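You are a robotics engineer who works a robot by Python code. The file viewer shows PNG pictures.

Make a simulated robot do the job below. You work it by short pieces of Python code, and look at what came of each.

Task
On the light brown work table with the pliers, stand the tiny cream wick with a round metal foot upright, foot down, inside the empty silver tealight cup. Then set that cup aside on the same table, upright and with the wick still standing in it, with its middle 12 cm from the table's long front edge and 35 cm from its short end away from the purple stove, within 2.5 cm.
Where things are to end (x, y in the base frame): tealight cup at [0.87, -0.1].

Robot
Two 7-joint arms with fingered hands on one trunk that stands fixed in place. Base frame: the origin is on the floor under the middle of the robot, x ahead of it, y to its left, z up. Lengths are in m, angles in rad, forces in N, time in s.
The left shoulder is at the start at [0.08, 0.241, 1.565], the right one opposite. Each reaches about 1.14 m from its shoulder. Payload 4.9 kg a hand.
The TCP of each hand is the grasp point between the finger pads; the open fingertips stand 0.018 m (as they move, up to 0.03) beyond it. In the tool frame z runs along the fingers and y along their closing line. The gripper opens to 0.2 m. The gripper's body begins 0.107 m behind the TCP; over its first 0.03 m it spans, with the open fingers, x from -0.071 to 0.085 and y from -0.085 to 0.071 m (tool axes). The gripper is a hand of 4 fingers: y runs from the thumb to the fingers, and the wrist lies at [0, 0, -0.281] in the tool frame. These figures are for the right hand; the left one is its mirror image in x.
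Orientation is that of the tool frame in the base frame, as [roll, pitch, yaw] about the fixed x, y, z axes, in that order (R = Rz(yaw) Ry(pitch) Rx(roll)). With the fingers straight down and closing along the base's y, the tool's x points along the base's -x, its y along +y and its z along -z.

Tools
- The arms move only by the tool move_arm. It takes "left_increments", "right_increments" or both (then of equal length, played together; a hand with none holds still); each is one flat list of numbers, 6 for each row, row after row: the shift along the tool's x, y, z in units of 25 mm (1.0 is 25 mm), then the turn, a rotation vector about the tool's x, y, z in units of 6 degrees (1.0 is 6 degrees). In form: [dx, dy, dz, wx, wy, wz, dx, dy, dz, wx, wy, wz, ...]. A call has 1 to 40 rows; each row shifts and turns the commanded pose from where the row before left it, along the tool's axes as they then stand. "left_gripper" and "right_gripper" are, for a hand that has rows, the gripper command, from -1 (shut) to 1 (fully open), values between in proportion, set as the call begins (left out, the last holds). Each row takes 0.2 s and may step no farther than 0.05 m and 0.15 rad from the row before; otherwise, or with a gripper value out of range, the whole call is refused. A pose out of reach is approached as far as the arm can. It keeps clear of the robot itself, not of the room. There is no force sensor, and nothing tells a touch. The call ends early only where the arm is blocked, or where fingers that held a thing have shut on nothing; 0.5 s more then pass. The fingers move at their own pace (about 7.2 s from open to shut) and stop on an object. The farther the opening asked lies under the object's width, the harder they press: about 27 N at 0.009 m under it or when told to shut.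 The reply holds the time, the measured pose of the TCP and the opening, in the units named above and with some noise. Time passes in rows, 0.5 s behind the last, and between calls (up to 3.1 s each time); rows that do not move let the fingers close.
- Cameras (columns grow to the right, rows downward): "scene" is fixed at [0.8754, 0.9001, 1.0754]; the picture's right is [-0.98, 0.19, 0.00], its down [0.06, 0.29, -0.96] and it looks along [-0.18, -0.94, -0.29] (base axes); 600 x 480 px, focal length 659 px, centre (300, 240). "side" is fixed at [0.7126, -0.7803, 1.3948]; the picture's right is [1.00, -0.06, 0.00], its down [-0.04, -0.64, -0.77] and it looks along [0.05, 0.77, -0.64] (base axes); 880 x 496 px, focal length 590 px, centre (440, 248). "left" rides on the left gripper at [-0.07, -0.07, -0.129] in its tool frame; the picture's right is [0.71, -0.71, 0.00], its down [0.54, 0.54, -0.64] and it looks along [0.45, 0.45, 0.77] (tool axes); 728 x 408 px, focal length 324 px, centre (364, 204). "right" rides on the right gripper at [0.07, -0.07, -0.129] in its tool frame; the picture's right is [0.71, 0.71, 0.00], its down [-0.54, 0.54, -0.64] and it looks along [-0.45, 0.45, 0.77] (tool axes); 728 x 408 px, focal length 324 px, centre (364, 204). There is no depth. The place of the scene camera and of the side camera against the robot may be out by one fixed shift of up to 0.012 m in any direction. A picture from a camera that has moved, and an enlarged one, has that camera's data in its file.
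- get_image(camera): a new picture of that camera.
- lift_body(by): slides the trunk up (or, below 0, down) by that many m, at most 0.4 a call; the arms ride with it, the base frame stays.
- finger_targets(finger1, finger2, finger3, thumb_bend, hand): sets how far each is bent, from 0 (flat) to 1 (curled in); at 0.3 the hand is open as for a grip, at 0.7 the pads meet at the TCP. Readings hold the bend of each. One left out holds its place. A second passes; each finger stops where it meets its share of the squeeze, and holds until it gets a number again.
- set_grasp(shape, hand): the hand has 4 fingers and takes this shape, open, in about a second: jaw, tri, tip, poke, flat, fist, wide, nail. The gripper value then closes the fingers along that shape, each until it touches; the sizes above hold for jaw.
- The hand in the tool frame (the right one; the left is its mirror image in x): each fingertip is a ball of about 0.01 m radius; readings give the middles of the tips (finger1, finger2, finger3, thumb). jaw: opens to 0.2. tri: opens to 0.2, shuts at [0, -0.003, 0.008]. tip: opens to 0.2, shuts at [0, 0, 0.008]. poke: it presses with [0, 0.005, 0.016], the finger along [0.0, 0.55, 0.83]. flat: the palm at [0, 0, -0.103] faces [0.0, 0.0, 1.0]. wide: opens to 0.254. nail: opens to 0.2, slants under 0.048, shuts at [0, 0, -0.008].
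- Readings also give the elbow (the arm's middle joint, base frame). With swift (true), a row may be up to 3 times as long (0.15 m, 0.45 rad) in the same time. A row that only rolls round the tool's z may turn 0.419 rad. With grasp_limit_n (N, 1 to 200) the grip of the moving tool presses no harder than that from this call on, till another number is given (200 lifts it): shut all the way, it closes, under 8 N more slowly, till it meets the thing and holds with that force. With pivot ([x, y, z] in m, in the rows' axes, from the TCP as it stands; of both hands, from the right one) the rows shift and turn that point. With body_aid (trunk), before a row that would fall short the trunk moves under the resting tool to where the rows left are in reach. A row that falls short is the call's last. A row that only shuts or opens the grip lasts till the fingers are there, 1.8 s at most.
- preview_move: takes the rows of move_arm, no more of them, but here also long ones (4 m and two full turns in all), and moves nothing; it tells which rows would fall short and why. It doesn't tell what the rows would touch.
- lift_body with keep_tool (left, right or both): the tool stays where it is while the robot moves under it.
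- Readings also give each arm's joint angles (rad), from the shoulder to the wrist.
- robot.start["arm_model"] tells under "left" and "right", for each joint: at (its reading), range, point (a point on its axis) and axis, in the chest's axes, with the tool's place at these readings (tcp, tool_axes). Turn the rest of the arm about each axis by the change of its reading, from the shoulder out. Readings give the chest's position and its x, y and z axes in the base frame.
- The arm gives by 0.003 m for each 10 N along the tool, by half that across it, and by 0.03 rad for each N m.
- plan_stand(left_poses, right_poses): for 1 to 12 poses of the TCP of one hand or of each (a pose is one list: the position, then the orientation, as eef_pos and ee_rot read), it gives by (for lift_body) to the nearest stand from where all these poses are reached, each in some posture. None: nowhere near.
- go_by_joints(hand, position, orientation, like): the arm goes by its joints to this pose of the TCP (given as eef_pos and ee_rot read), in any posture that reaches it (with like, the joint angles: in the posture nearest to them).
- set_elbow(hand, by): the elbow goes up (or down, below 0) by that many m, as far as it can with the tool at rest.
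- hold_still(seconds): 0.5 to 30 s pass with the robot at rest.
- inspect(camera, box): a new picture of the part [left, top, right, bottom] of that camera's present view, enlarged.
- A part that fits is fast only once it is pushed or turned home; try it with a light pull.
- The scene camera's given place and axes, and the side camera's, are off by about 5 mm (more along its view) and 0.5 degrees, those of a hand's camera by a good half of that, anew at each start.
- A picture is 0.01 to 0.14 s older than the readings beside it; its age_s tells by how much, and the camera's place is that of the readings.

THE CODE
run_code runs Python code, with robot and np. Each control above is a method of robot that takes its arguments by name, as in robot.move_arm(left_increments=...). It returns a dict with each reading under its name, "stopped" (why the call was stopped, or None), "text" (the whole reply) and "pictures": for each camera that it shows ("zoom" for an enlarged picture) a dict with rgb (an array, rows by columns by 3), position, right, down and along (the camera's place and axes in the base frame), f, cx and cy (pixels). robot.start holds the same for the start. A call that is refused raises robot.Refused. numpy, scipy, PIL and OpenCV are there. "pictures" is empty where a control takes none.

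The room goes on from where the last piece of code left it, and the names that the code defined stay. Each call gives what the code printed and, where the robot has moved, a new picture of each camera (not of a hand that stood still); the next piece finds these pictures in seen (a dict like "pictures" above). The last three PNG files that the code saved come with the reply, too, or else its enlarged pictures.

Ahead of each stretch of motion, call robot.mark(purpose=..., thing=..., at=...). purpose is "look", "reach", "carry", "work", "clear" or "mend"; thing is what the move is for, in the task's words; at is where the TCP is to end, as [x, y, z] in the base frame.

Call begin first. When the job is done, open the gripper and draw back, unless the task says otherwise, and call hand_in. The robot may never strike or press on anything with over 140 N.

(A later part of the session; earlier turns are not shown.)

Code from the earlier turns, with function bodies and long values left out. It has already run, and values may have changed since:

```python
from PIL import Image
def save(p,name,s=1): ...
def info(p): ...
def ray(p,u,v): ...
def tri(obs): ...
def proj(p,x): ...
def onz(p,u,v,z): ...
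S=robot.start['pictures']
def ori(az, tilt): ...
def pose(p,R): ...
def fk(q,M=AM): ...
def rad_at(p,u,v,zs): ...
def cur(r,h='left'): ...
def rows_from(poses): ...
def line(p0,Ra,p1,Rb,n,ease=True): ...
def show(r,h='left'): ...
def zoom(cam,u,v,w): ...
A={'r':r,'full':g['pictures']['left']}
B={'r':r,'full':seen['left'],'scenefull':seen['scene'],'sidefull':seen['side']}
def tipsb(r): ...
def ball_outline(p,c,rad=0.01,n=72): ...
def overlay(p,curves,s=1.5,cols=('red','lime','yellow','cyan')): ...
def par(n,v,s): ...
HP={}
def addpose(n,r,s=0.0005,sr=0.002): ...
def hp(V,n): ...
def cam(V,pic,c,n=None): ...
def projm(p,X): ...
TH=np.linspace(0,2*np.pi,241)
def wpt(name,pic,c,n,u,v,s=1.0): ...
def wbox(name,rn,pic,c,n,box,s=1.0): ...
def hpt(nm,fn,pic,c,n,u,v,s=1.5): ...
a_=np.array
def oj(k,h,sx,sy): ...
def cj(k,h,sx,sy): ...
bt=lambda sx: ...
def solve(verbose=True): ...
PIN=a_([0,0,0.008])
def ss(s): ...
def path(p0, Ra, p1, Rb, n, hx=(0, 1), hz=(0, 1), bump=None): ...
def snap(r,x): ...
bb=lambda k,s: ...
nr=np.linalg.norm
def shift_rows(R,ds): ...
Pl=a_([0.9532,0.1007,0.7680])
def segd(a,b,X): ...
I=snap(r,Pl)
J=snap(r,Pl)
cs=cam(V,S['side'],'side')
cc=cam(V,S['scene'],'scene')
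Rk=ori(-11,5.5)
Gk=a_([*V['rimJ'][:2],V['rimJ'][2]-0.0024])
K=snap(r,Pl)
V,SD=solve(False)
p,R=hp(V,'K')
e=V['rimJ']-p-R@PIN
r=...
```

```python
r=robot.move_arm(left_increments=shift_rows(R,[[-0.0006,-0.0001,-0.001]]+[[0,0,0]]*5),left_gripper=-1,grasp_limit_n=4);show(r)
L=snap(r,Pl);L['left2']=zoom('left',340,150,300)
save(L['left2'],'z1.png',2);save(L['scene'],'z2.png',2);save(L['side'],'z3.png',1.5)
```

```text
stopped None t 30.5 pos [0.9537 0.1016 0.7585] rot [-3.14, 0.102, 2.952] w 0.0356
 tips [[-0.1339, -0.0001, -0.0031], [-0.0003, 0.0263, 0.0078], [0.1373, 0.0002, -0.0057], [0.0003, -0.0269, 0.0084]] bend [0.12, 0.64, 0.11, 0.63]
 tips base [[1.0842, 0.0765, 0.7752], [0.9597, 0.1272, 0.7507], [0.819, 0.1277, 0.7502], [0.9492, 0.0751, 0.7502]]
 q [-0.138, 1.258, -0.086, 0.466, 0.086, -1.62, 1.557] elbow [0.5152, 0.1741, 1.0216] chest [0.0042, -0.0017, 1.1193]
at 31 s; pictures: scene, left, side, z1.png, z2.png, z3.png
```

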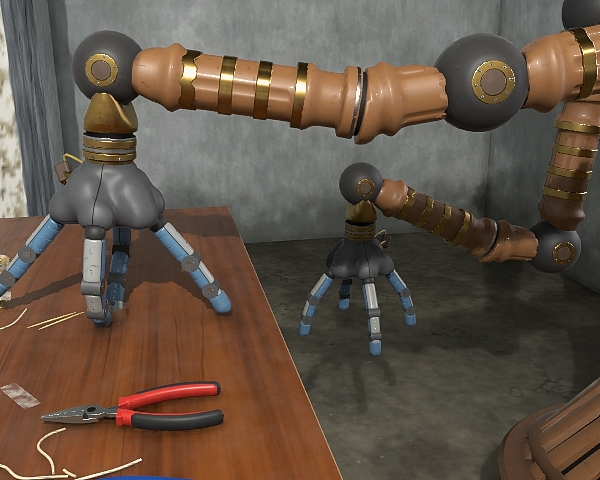

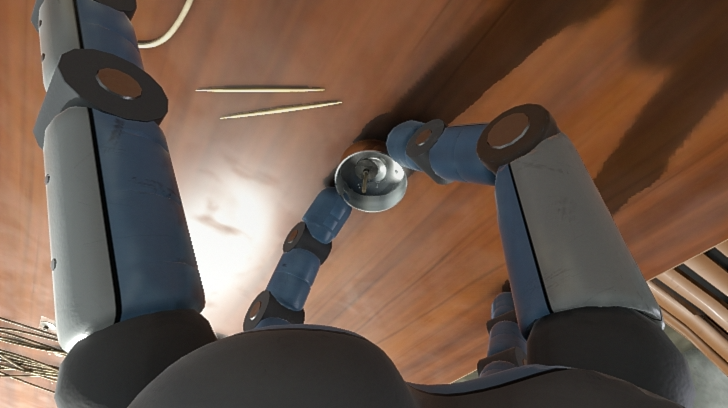

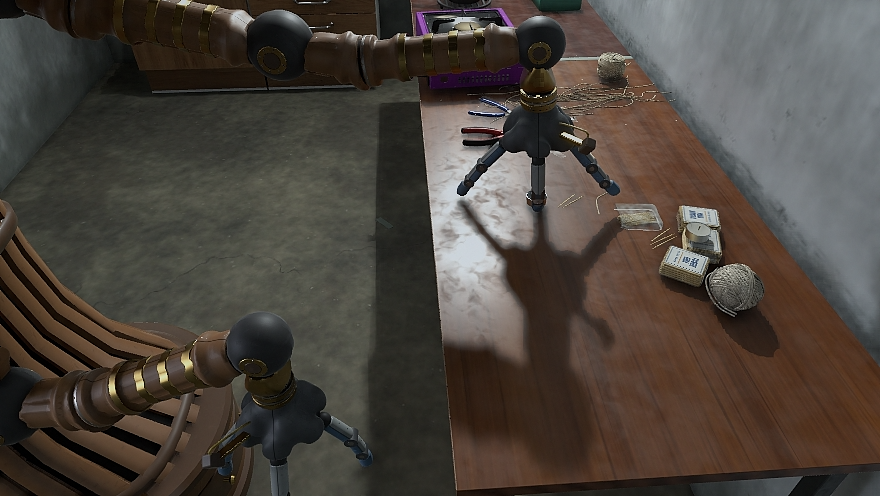

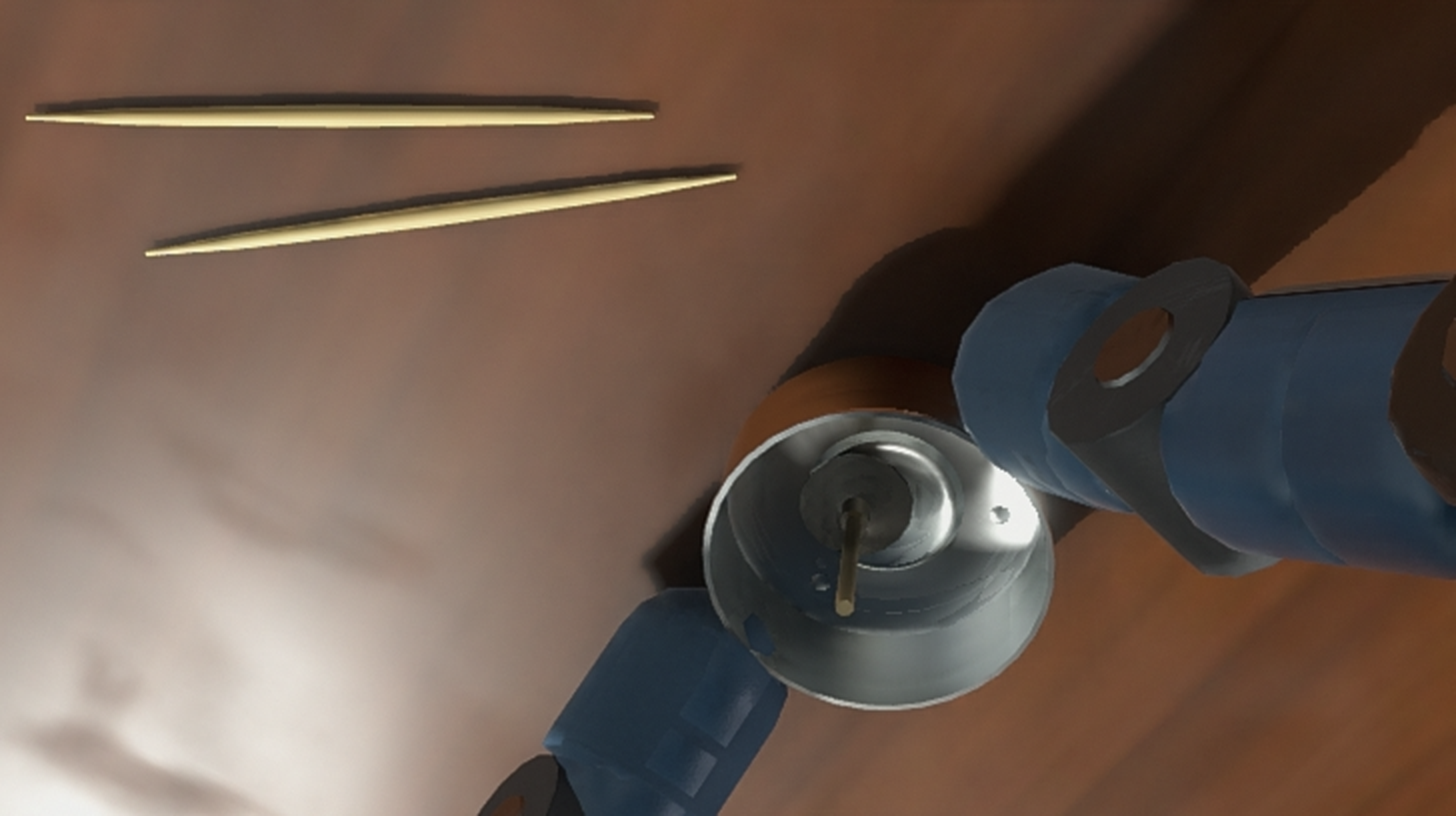

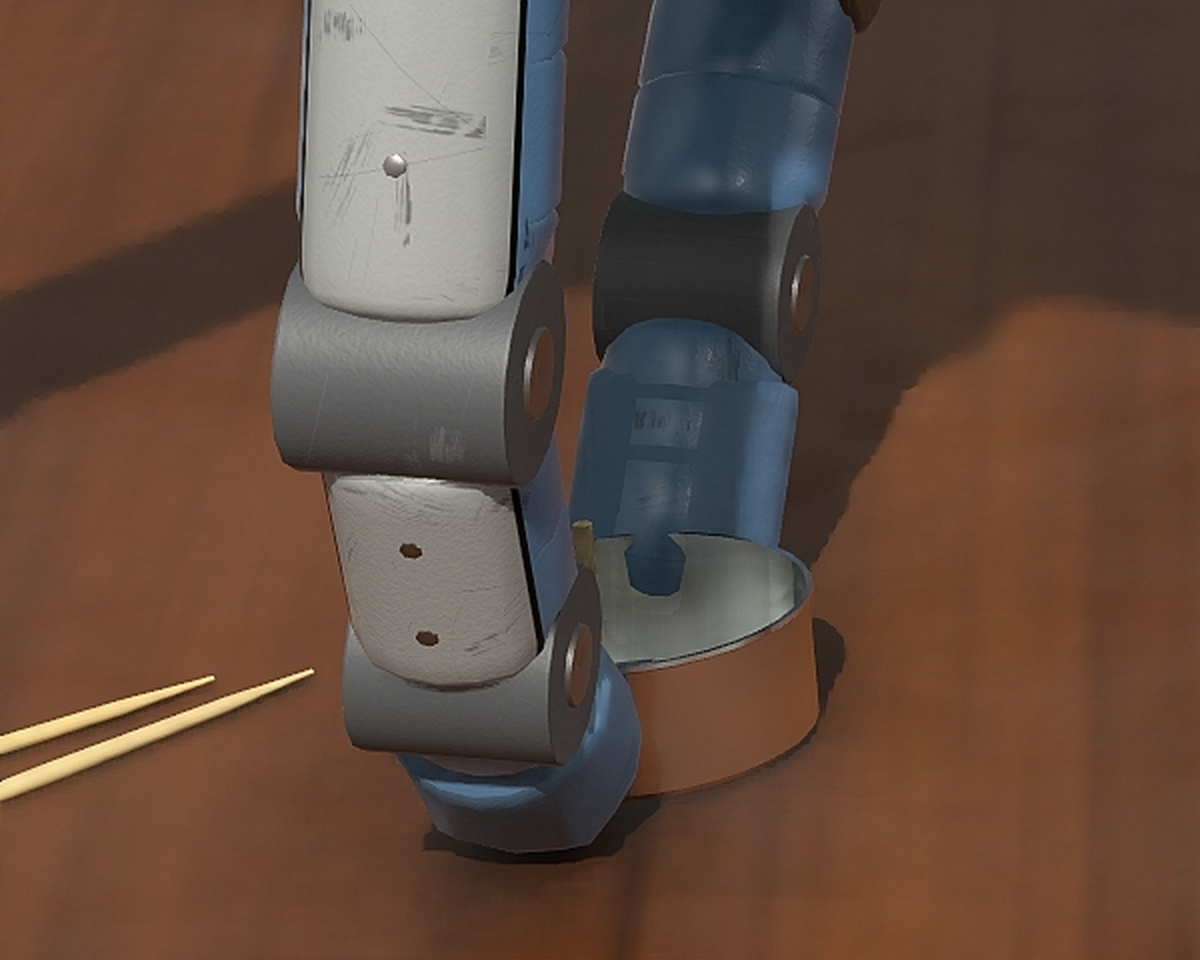

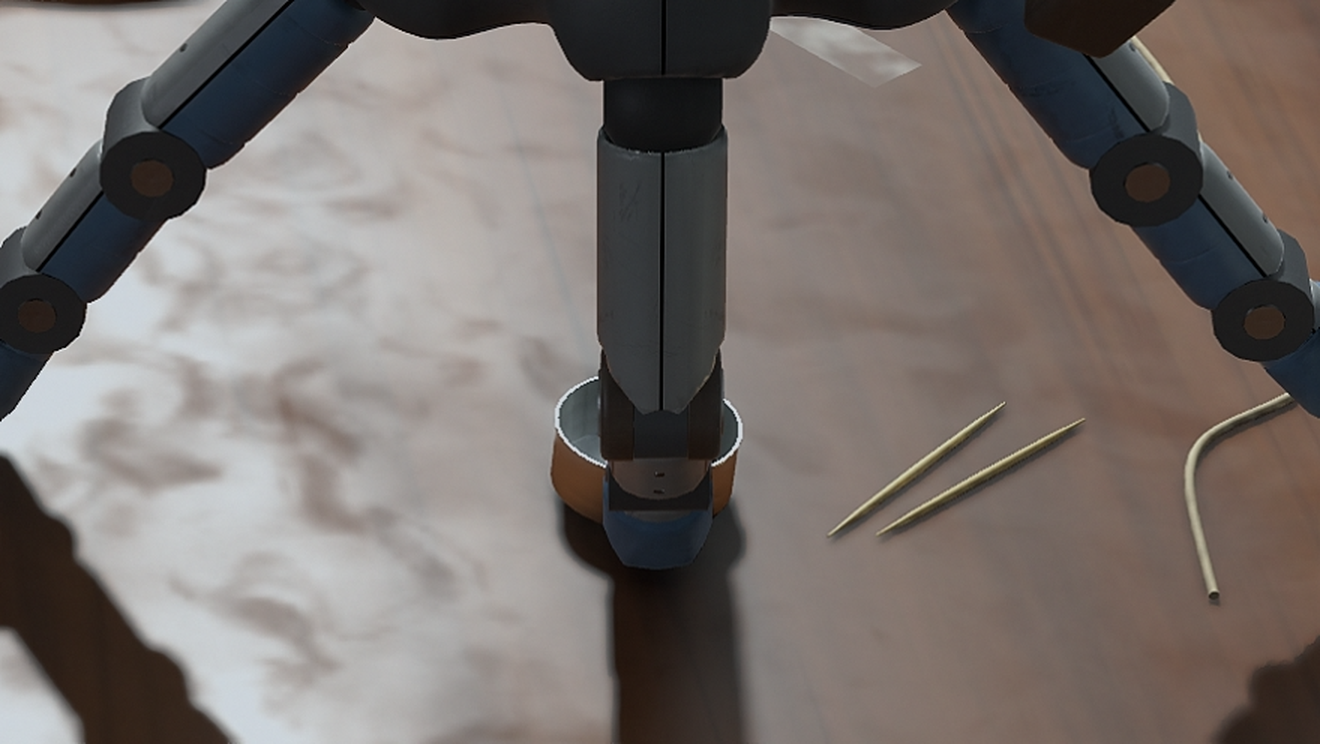

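```python
p,R=cur(r);pL,RL=p.copy(),R.copy()
robot.mark(purpose='carry',thing='tealight cup',at=[0.870,-0.1,0.759])
r=robot.move_arm(left_increments=shift_rows(R,[[0,0,0.0015],[0,0,0.0035],[-0.0005,-0.001,0.005],[-0.001,-0.002,0.005],[-0.001,-0.0025,0.0035],[-0.0005,-0.0015,0.0015]]));show(r)
p,R=cur(r)
M=snap(r,p+R@PIN);M['left2']=zoom('left',340,150,300)
save(M['left2'],'z1.png',2);save(M['scene'],'z2.png',1.5);save(M['side'],'z3.png',1.2)
```

```text
stopped stopped in row 6 (left hand): the held thing left the tool; the commanded pose is now the measured one t 32.3 pos [0.9517 0.0951 0.7774] rot [-3.141, 0.098, 2.953] w 0.0137
 tips [[-0.1467, 0.0003, -0.0135], [-0.0007, 0.0159, 0.0092], [0.1463, 0.0004, -0.012], [-0.0008, -0.0184, 0.0079]] bend [0.0, 0.67, 0.0, 0.67]
 tips base [[1.0939, 0.0683, 0.8052], [0.9562, 0.1104, 0.7683], [0.8076, 0.123, 0.775], [0.9498, 0.0767, 0.7696]]
 q [-0.143, 1.253, -0.084, 0.524, 0.084, -1.672, 1.569] elbow [0.5111, 0.1763, 1.0172] chest [0.0045, -0.0018, 1.1193]
at 33 s; pictures: scene, left, side, z1.png, z2.png, z3.png
```

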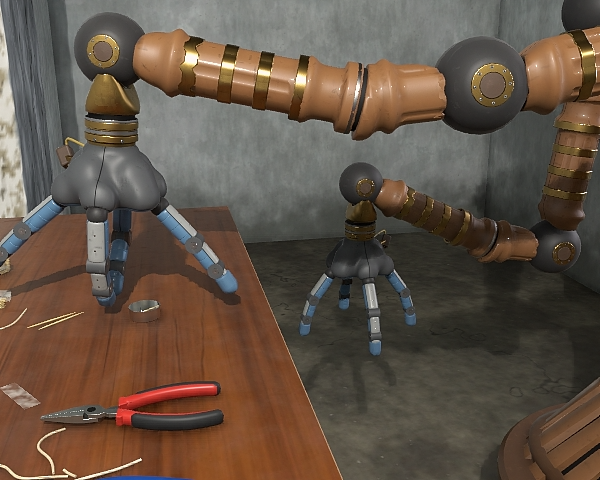

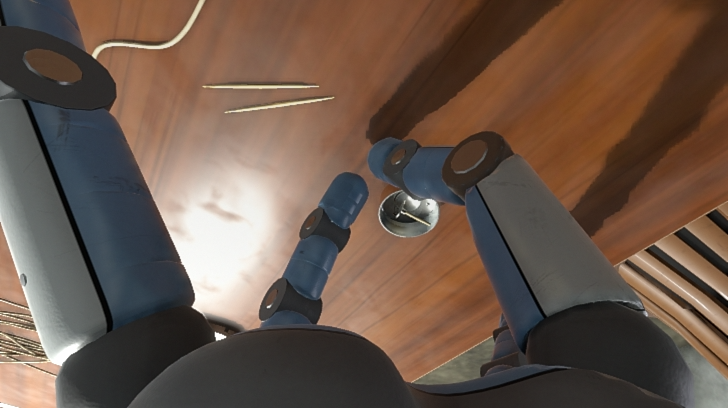

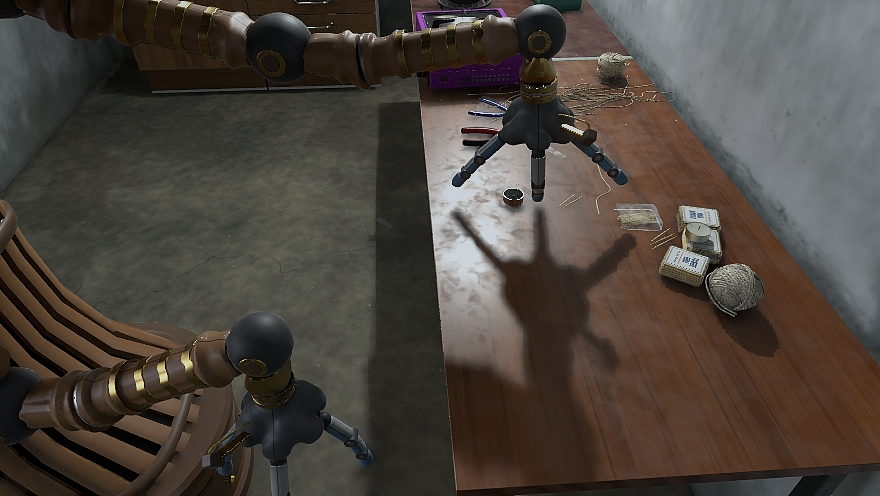

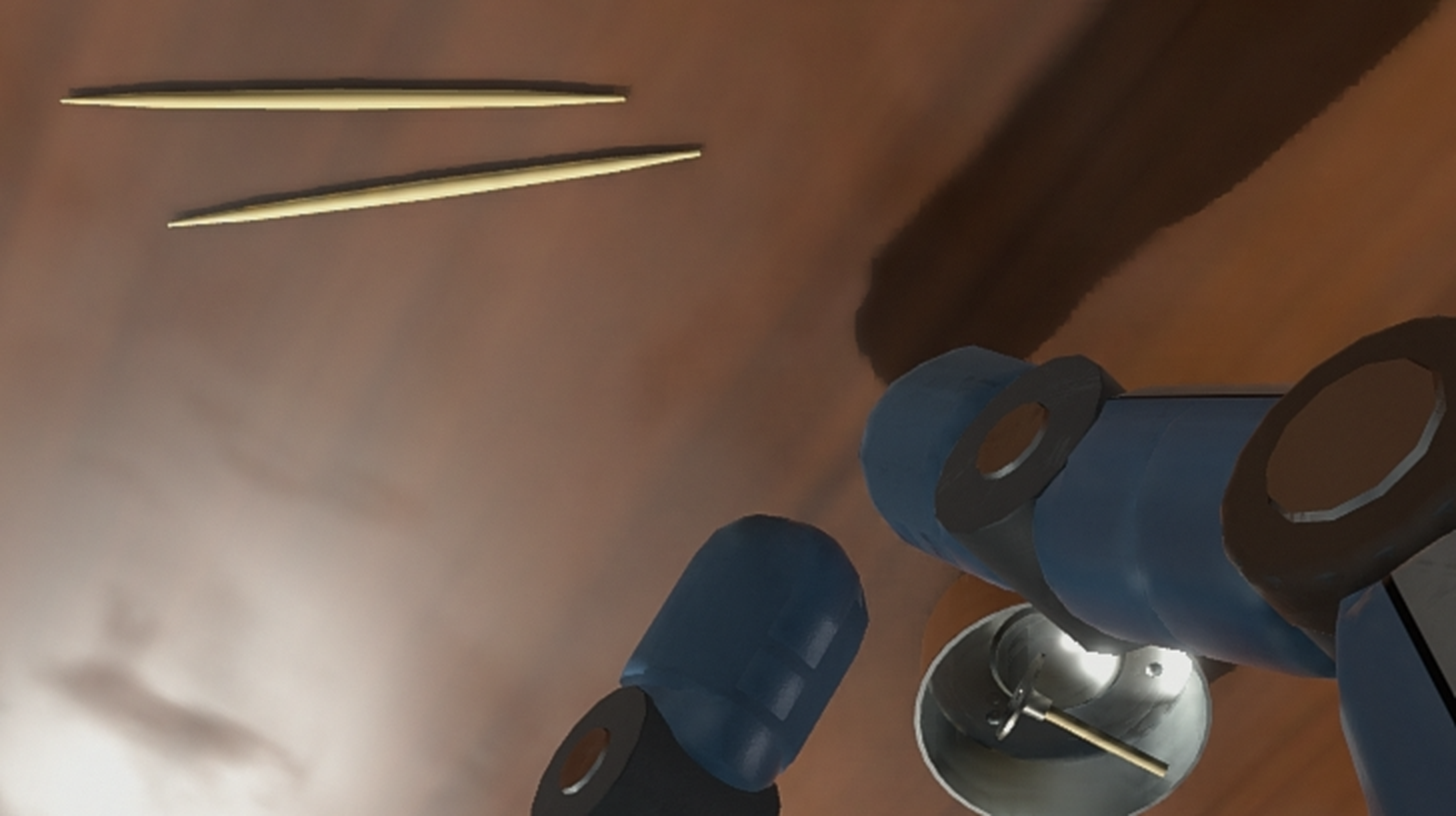

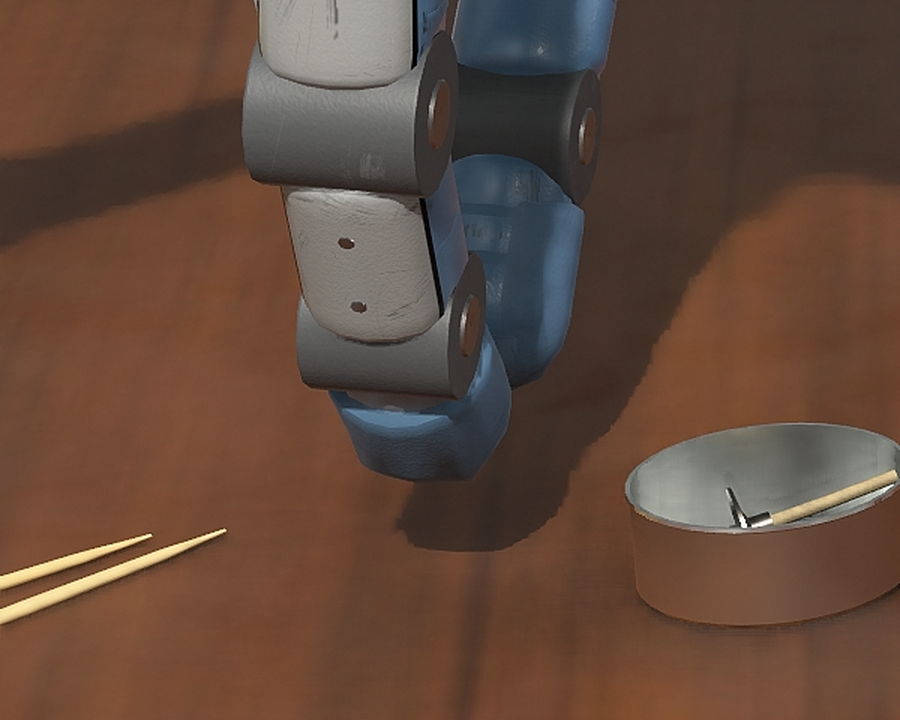

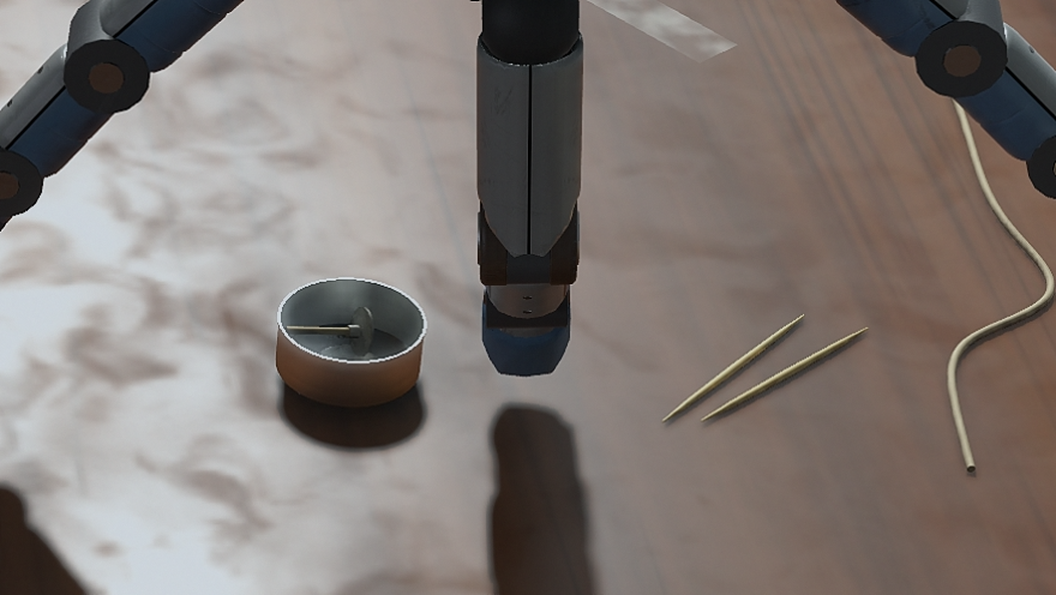

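```python
print(robot.preview_move(left_increments=[0,0,0,0,0,0])['text'])
N={'r':r}
N['left']=zoom('left',408,212,120);N['scene']=zoom('scene',140,305,100);N['side']=zoom('side',513,197,146)
N['leftfull']=robot.get_image(camera='left')['pictures']['left']
info(N['left'])
save(N['left'],'z1.png',2)
Image.fromarray(N['scene']['rgb']).crop((200,180,450,380)).resize((1250,1000),Image.LANCZOS).save('z2.png')
Image.fromarray(N['side']['rgb']).crop((340,168,540,328)).resize((1200,960),Image.LANCZOS).save('z3.png')
```

```text
every row is in reach
left fingertips at the last pose, as now bent (base frame): [[1.092, 0.068, 0.807], [0.953, 0.107, 0.77], [0.806, 0.123, 0.778], [0.948, 0.081, 0.771]]
{'position': array([0.9932, 0.0155, 0.9135]), 'right': array([-0.825 , -0.5612, -0.0675]), 'down': array([-0.4889,  0.6485,  0.5834]), 'along': array([-0.2836,  0.5143, -0.8094]), 'f': 1942.0, 'cx': 100.0, 'cy': 156.0, 'age_s': 0.027, 'rgb': (408, 728, 3)}
at 33 s; pictures: scene, side, z1.png, z2.png, z3.png
```

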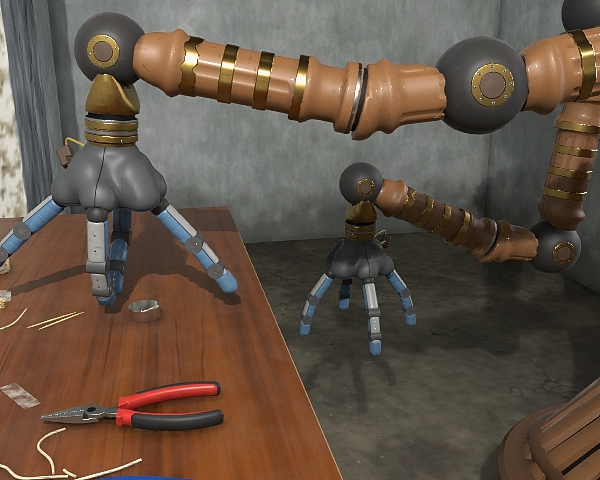

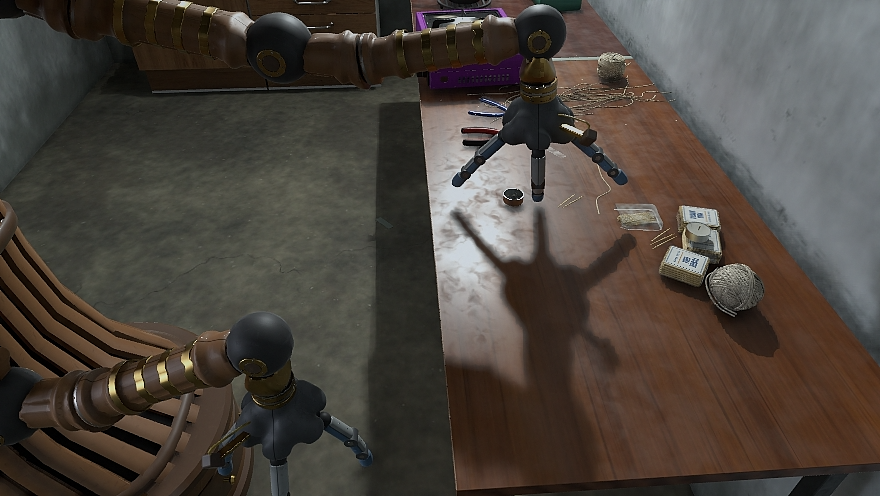

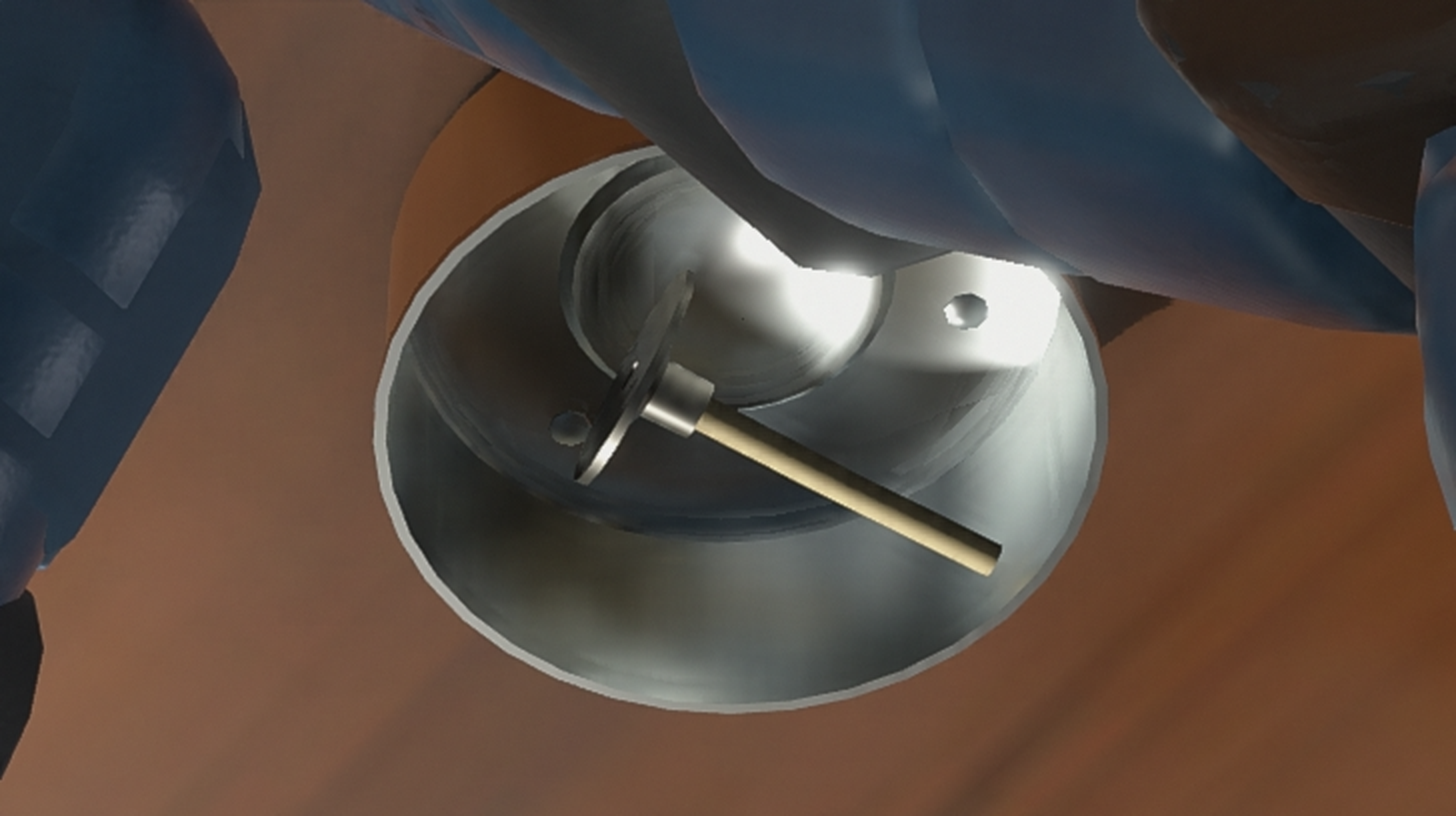

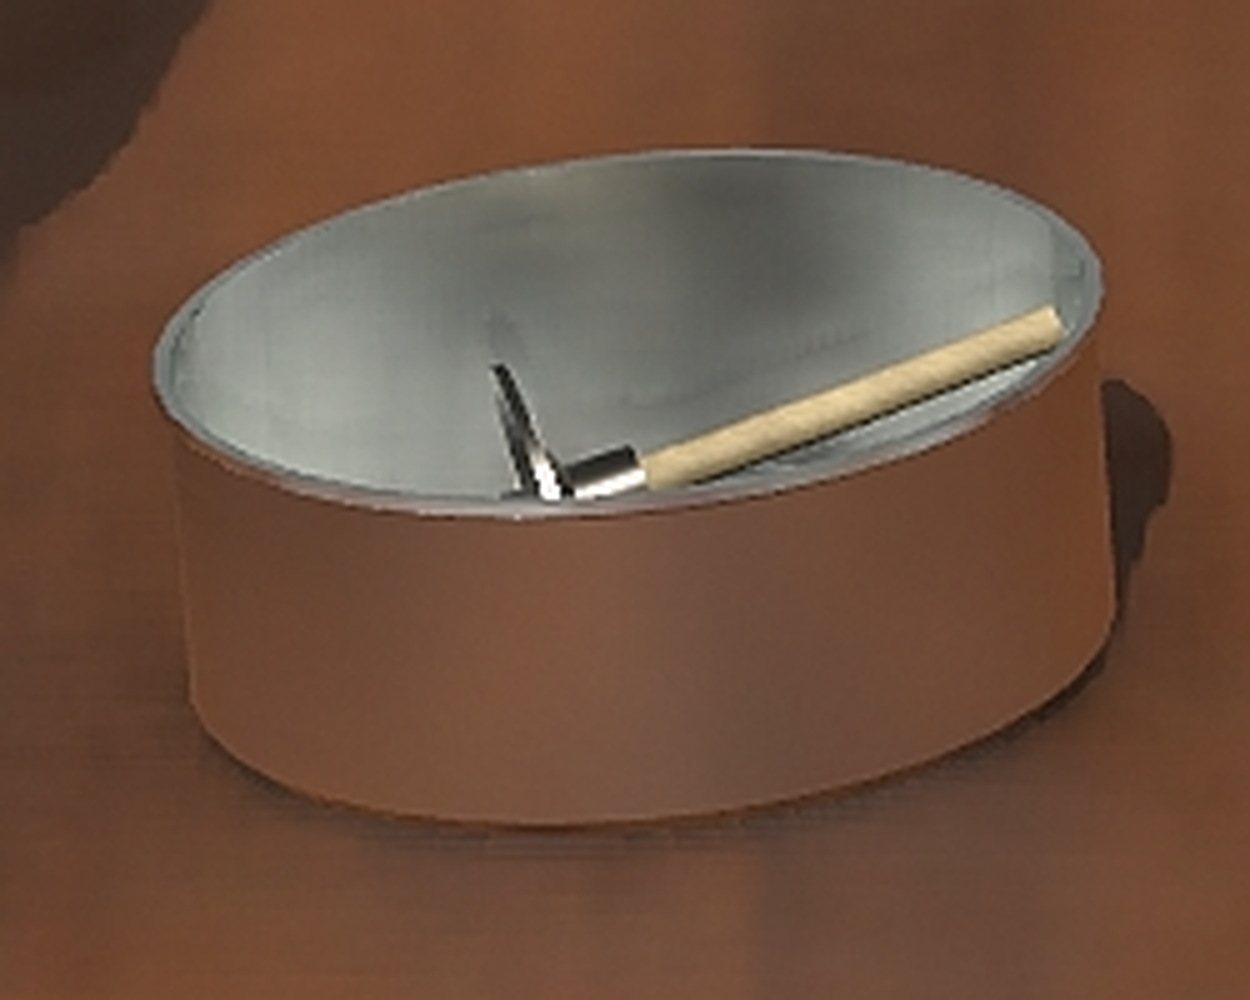

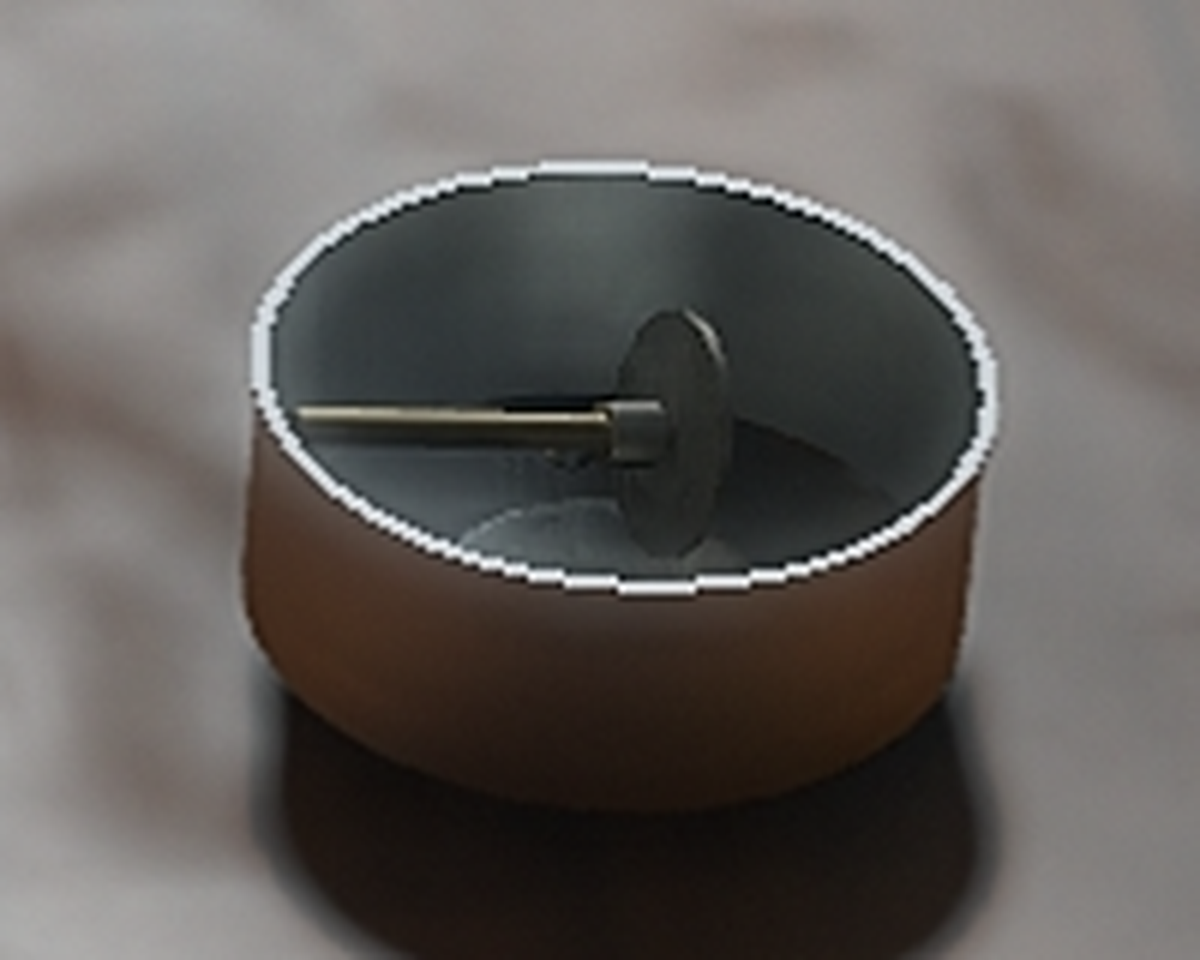

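```python
addpose('N',N['r'],0.001,0.003)
par('rimN',[0.908,0.107,0.755],1)
wbox('rimN','rr',N['left'],'left','N',a_([374,1108,np.nan,714])/2)
wbox('rimN','rr',N['scene'],'scene',None,a_([153/5+200,1103/5+200,148/5+180,518/5+180]))
wbox('rimN','rr',N['side'],'side',None,a_([252/6+340,999/6+340,161/6+168,595/6+168]))
wpt('tp1',M['left2'],'left','N',701/2,153/2);wpt('tp2',M['left2'],'left','N',625/2,98.5/2);wpt('tp3',M['left2'],'left','N',167/2,225/2)
par('topN',[0.89,0.11,0.752],1);par('colN',[0.908,0.11,0.749],1)
wpt('topN',N['left'],'left','N',996/2,561/2);wpt('topN',N['scene'],'scene',None,1057/5+200,324/5+180)
wpt('colN',N['left'],'left','N',703/2,412/2);wpt('colN',N['scene'],'scene',None,641/5+200,474/5+180);wpt('colN',N['side'],'side',None,608/6+340,432/6+168)
V,SD=solve(False)
for k in ('rimN','topN','colN','pN'): print(k,V[k].round(4),SD[k].round(4))
ax=V['topN']-V['colN'];print(nr(ax));ax/=nr(ax);print('axis',ax,np.degrees(np.arcsin(ax[2])),np.degrees(np.arctan2(-ax[1],-ax[0])))
fc=V['topN']-ax*0.0218
up=a_([0,0,1])-ax*ax[2];up/=nr(up);sd=np.cross(ax,up)
print('foot centre',fc,'top edge',fc+0.0065*up,'low edge',fc-0.0065*up,'rel rim',fc+0.0065*up-V['rimN'],fc-0.0065*up-V['rimN'],V['topN']-V['rimN'])
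disc=fc+0.0065*(np.outer(np.cos(TH),up)+np.outer(np.sin(TH),sd))
cl=cam(V,N['left'],'left','N');c2=cam(V,N['scene'],'scene');c3=cam(V,N['side'],'side')
W=Image.new('RGB',(1500,1300));W.paste(overlay(N['left'],[projm(cl,disc)],1.8),(0,0))
W.paste(overlay(N['scene'],[projm(c2,disc)],3).crop((600,540,1350,1140)),(0,720));W.paste(overlay(N['side'],[projm(c3,disc)],3.6).crop((1224,605,1944,1181)),(750,720));W.save('z1.png')
```

```text
cost 64.06457516379086 [('b1@sceneB', [1.7, -0.1]), ('thD@sceneC', [-1.3, -1.9]), ('b2@leftC', [-1.8, -1.5]), ('rimJbox@sceneNone', [-0.2, -0.6, 1.1, -1.5])]
rimN [0.9105 0.1102 0.7542] [0.0003 0.0005 0.0005]
topN [0.8934 0.1092 0.7526] [0.0003 0.0005 0.0005]
colN [0.9104 0.1129 0.7489] [0.0003 0.0005 0.0005]
pN [ 0.0004 -0.0001  0.0008] [0.0003 0.0003 0.0004]
0.017773437751592146
axis [-0.95709473 -0.20484386  0.20496018] 11.827168310319086 12.080569200511727
foot centre [0.91427699 0.11371    0.74810651] top edge [0.91557973 0.11398882 0.75446851] low edge [0.91297425 0.11343118 0.7417445 ] rel rim [0.00505997 0.0037976  0.00022436] [ 0.0024545   0.00323996 -0.01249965] [-0.01710743 -0.00094681 -0.00166951]
at 33 s; pictures: z1.png
```

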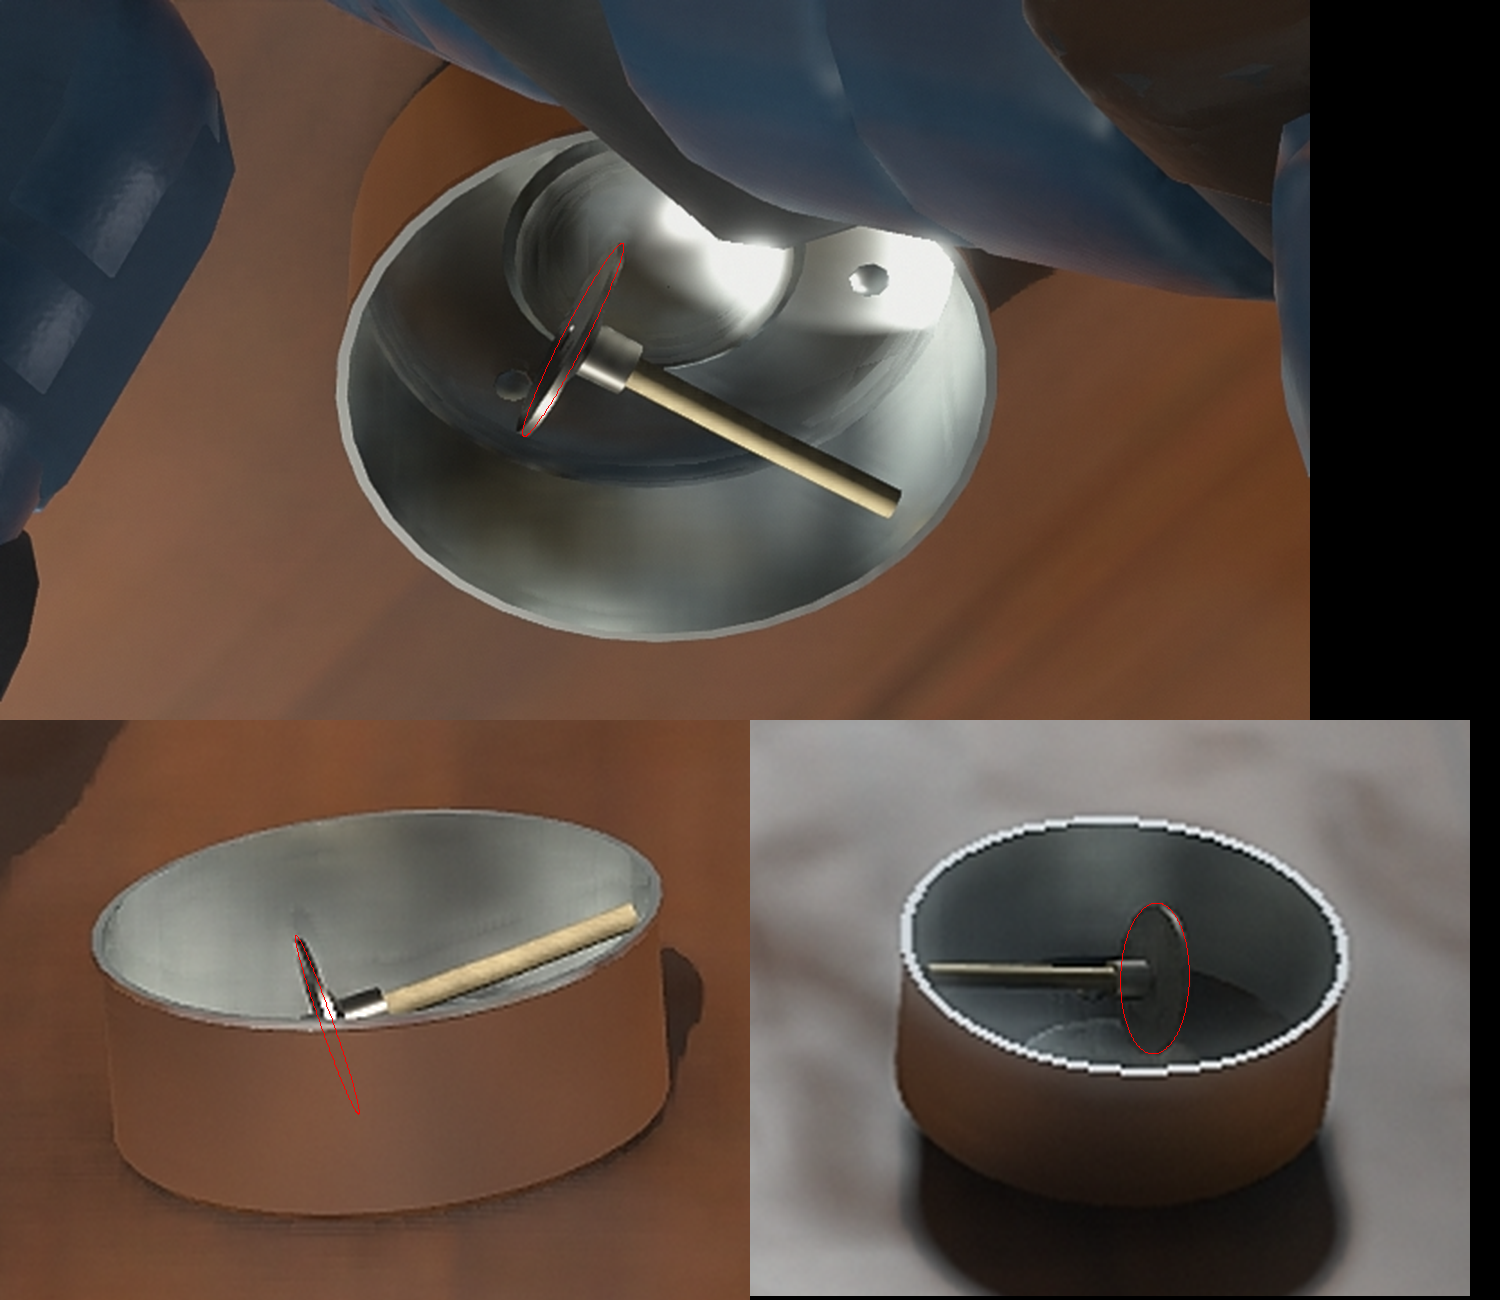

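```python
def to_tool_plane(pic,n,u,v,x):
    c=cam(V,pic,'left',n);p,R=hp(V,n);o,d=ray(c,u,v);o=R.T@(o-p);d=R.T@d
    return o+d*(x-o[0])/d[0]
HP['S']=cur(robot.start);V['pS']=np.zeros(3);V['rS']=np.zeros(3)
h=-V['hD'][0]
for nm,pic,n,u,v,y in [('B',B['wick'],'B',839/1.5,451/1.5,0.024),('L',L['left2'],'K',1134/2,344/2,0.0269),('K',K['left2'],'K',1236/2,265/2,0.0386),('S',S['left'],'S',590,3,0.1097)]:
    q=to_tool_plane(pic,n,u,v,h);print(nm,q.round(4),'slant',np.degrees(np.arctan2(-q[1]-y,0.008-q[2])),'len',np.hypot(-q[1]-y,0.008-q[2]))
# profile of the idle right hand's and the left hand's side fingers
a=zoom('scene',226,282,100);b=zoom('scene',306,328,100)
W=Image.new('RGB',(1500,750))
W.paste(Image.fromarray(a['rgb']).crop((200,140,400,340)).resize((750,750),Image.LANCZOS),(0,0))
W.paste(Image.fromarray(A['scene']['rgb']).crop((20,195,105,280)).resize((750,750),Image.LANCZOS),(750,0));W.save('z1.png')
p,R=hp(V,'B');c=cam(V,B['sc0'],'scene')
overlay(B['sc0'],[ball_outline(c,p+R@[-0.146,0,-0.0132]),projm(c,[p+R@[-0.146,0,-0.0132],p+R@[-V['oD'][0],0,V['oD'][1]]])],5).crop((1000,750,2050,1650)).save('z2.png')
```

```text
B [-0.0103 -0.0386 -0.0139] slant 33.608572339675234 len 0.026331598217217703
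L [-0.0103 -0.0405 -0.0141] slant 31.568044668300793 len 0.025987486023569532
K [-0.0103 -0.0515 -0.0123] slant 32.48853355214684 len 0.02403247884189159
S [-0.0103 -0.106  -0.0167] slant -8.615972798357365 len 0.025019752326169487
at 33 s; pictures: z1.png, z2.png
```

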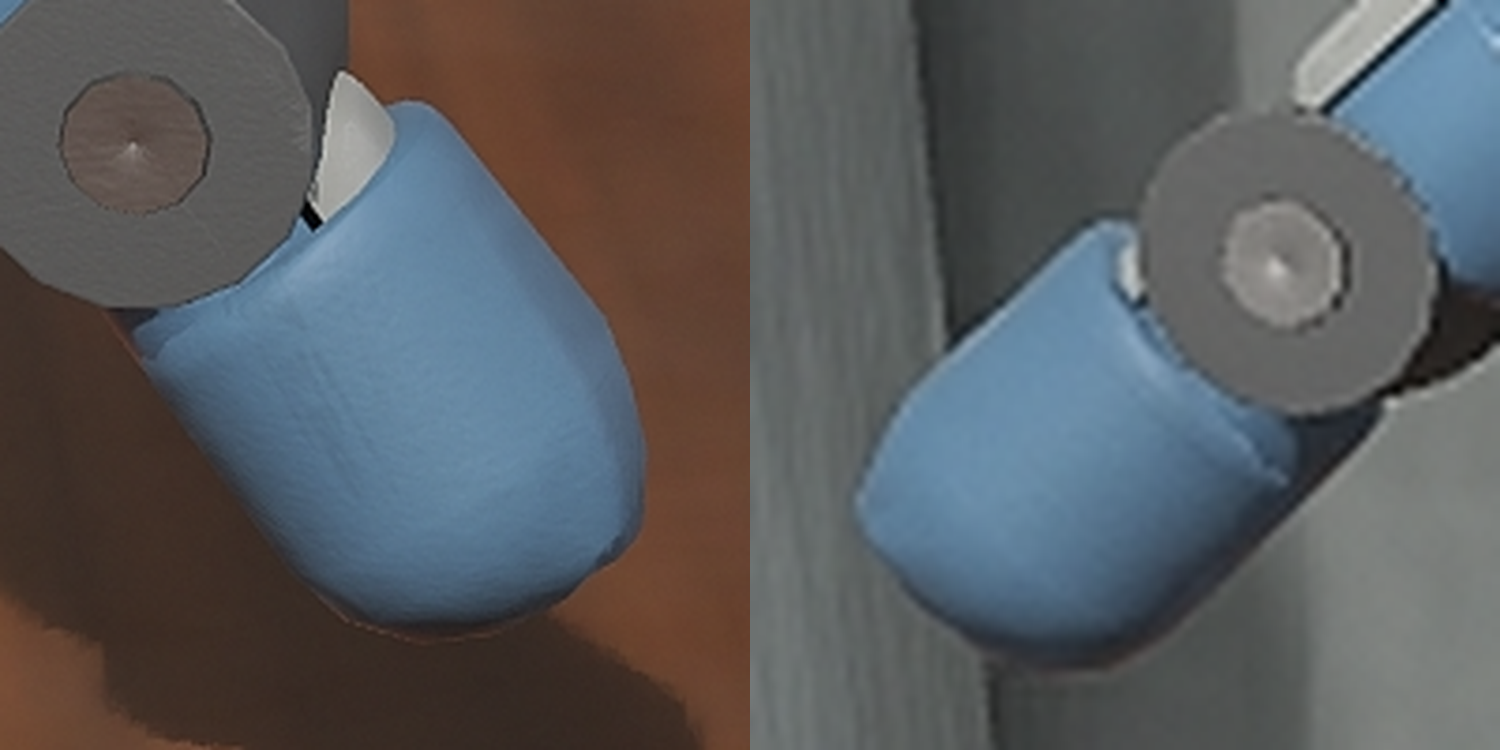

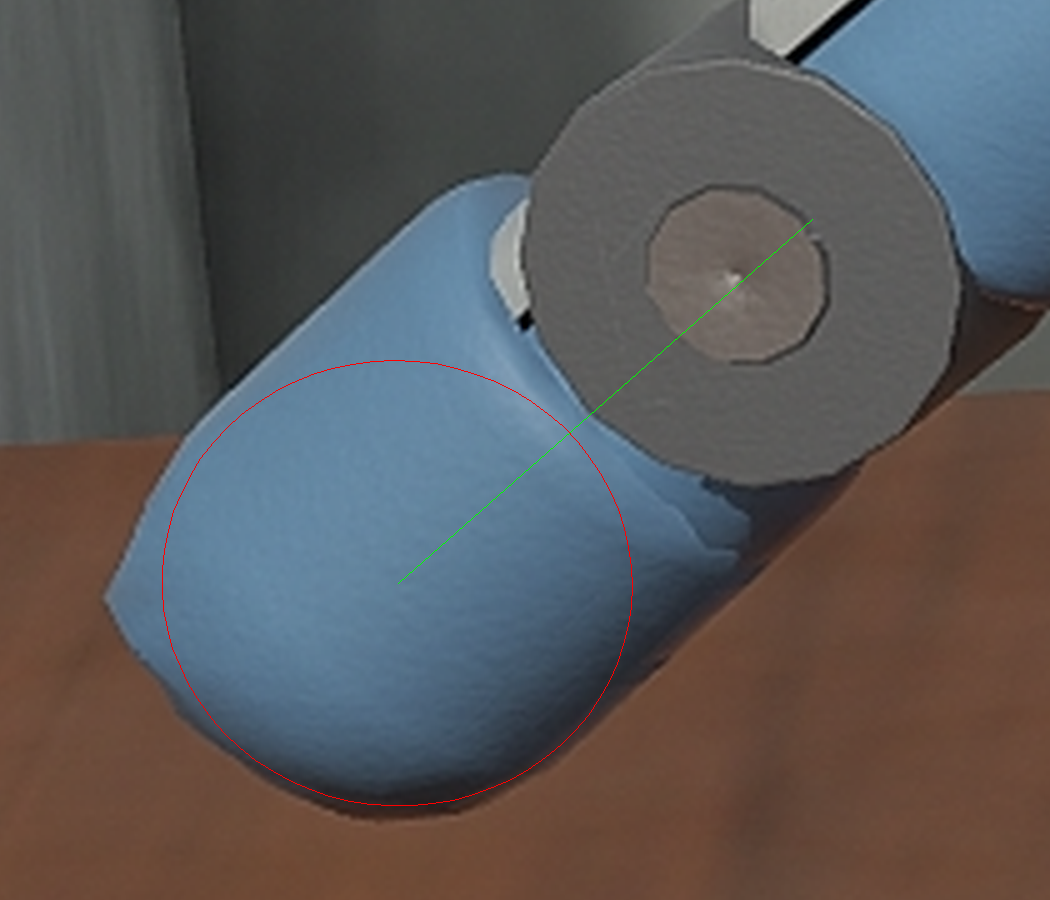

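```python
print('pliers',[onz(cs,u,v,0.745).round(3) for u,v in [(462,145),(500,141),(535,136)]])
U=a_([-ax[0],-ax[1],0]);U/=nr(U);Vv=a_([-U[1],U[0],0]);Z=a_([0,0,1.])
piv=fc-0.0065*up
def ballc(al,ph=22):
    al=np.radians(al);ph=np.radians(ph)
    return piv+0.013*(np.cos(al)*U+np.sin(al)*Z)+0.010*(-np.sin(ph)*U+np.cos(ph)*Z)
Rm=ori(-11,2.5);TB=a_([0,-0.09,0.008])
hov=ballc(78)+Z*0.004
pm=hov-Rm@TB
robot.mark(purpose='mend',thing='wick',at=pm.tolist())
r=robot.set_grasp(shape='jaw',hand='left');show(r)
p,R=cur(r)
rows=rows_from(path(p+R@PIN,R,pm+Rm@PIN,Rm,13,hx=(0,0.75),hz=(0.6,1),bump=lambda s:0.012*ss(s/0.3)*(1-ss((s-0.6)/0.4))))
q=robot.preview_move(left_increments=rows);print(q['text'])
if 'every row' in q['text']:
    r=robot.move_arm(left_increments=rows,left_gripper=0.6);show(r);print('want',hov)
def snap2(r):
    D={'r':r};D['leftfull']=f=robot.get_image(camera='left')['pictures']['left']
    u,v=proj(f,V['rimN']);D['left']=zoom('left',u,max(v,45),160)
    D['scene']=zoom('scene',140,305,100);D['side']=zoom('side',513,197,146)
    save(D['left'],'z1.png',2)
    Image.fromarray(D['scene']['rgb']).crop((200,130,450,360)).resize((1250,1150),Image.LANCZOS).save('z2.png')
    Image.fromarray(D['side']['rgb']).crop((340,148,540,328)).resize((1200,1080),Image.LANCZOS).save('z3.png')
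    return D
P1=snap2(r)
```

```text
pliers [array([0.833, 0.312, 0.745]), array([0.917, 0.323, 0.745]), array([0.996, 0.339, 0.745])]
stopped None t 33.5 pos [0.9516 0.0951 0.777 ] rot [-3.141, 0.098, 2.953] w 0.1865
 tips [[-0.1114, 0.0006, 0.007], [0.0005, 0.1009, 0.0114], [0.1111, 0.0004, 0.0069], [-0.0007, -0.1064, 0.0091]] bend [0.29, 0.33, 0.29, 0.33]
 tips base [[1.0613, 0.0748, 0.7809], [0.9711, 0.1941, 0.7655], [0.8437, 0.1161, 0.7593], [0.9332, -0.0097, 0.7681]]
 q [-0.143, 1.253, -0.084, 0.524, 0.084, -1.672, 1.569] elbow [0.5111, 0.1763, 1.0172] chest [0.0045, -0.0018, 1.1193]
every row is in reach
left fingertips at the last pose, as now bent (base frame): [[1.037, 0.181, 0.775], [0.948, 0.304, 0.767], [0.82, 0.223, 0.765], [0.907, 0.097, 0.769]]
stopped None t 36.9 pos [0.9274 0.2025 0.7775] rot [-3.137, 0.046, 2.949] w 0.1605
 tips [[-0.0884, -0.0003, 0.0081], [-0.0006, 0.0888, 0.0092], [0.0902, -0.0006, 0.0085], [-0.0003, -0.0902, 0.0086]] bend [0.38, 0.38, 0.38, 0.38]
 tips base [[1.0144, 0.1852, 0.7735], [0.9454, 0.2894, 0.7679], [0.8392, 0.219, 0.7649], [0.9108, 0.1138, 0.7693]]
 q [-0.017, 1.15, -0.072, 0.733, 0.08, -1.833, 1.449] elbow [0.5064, 0.2293, 0.9745] chest [0.0044, -0.0013, 1.1193]
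want [0.91195414 0.11321285 0.76773226]
at 37 s; pictures: scene, left, side, z1.png, z2.png, z3.png
```

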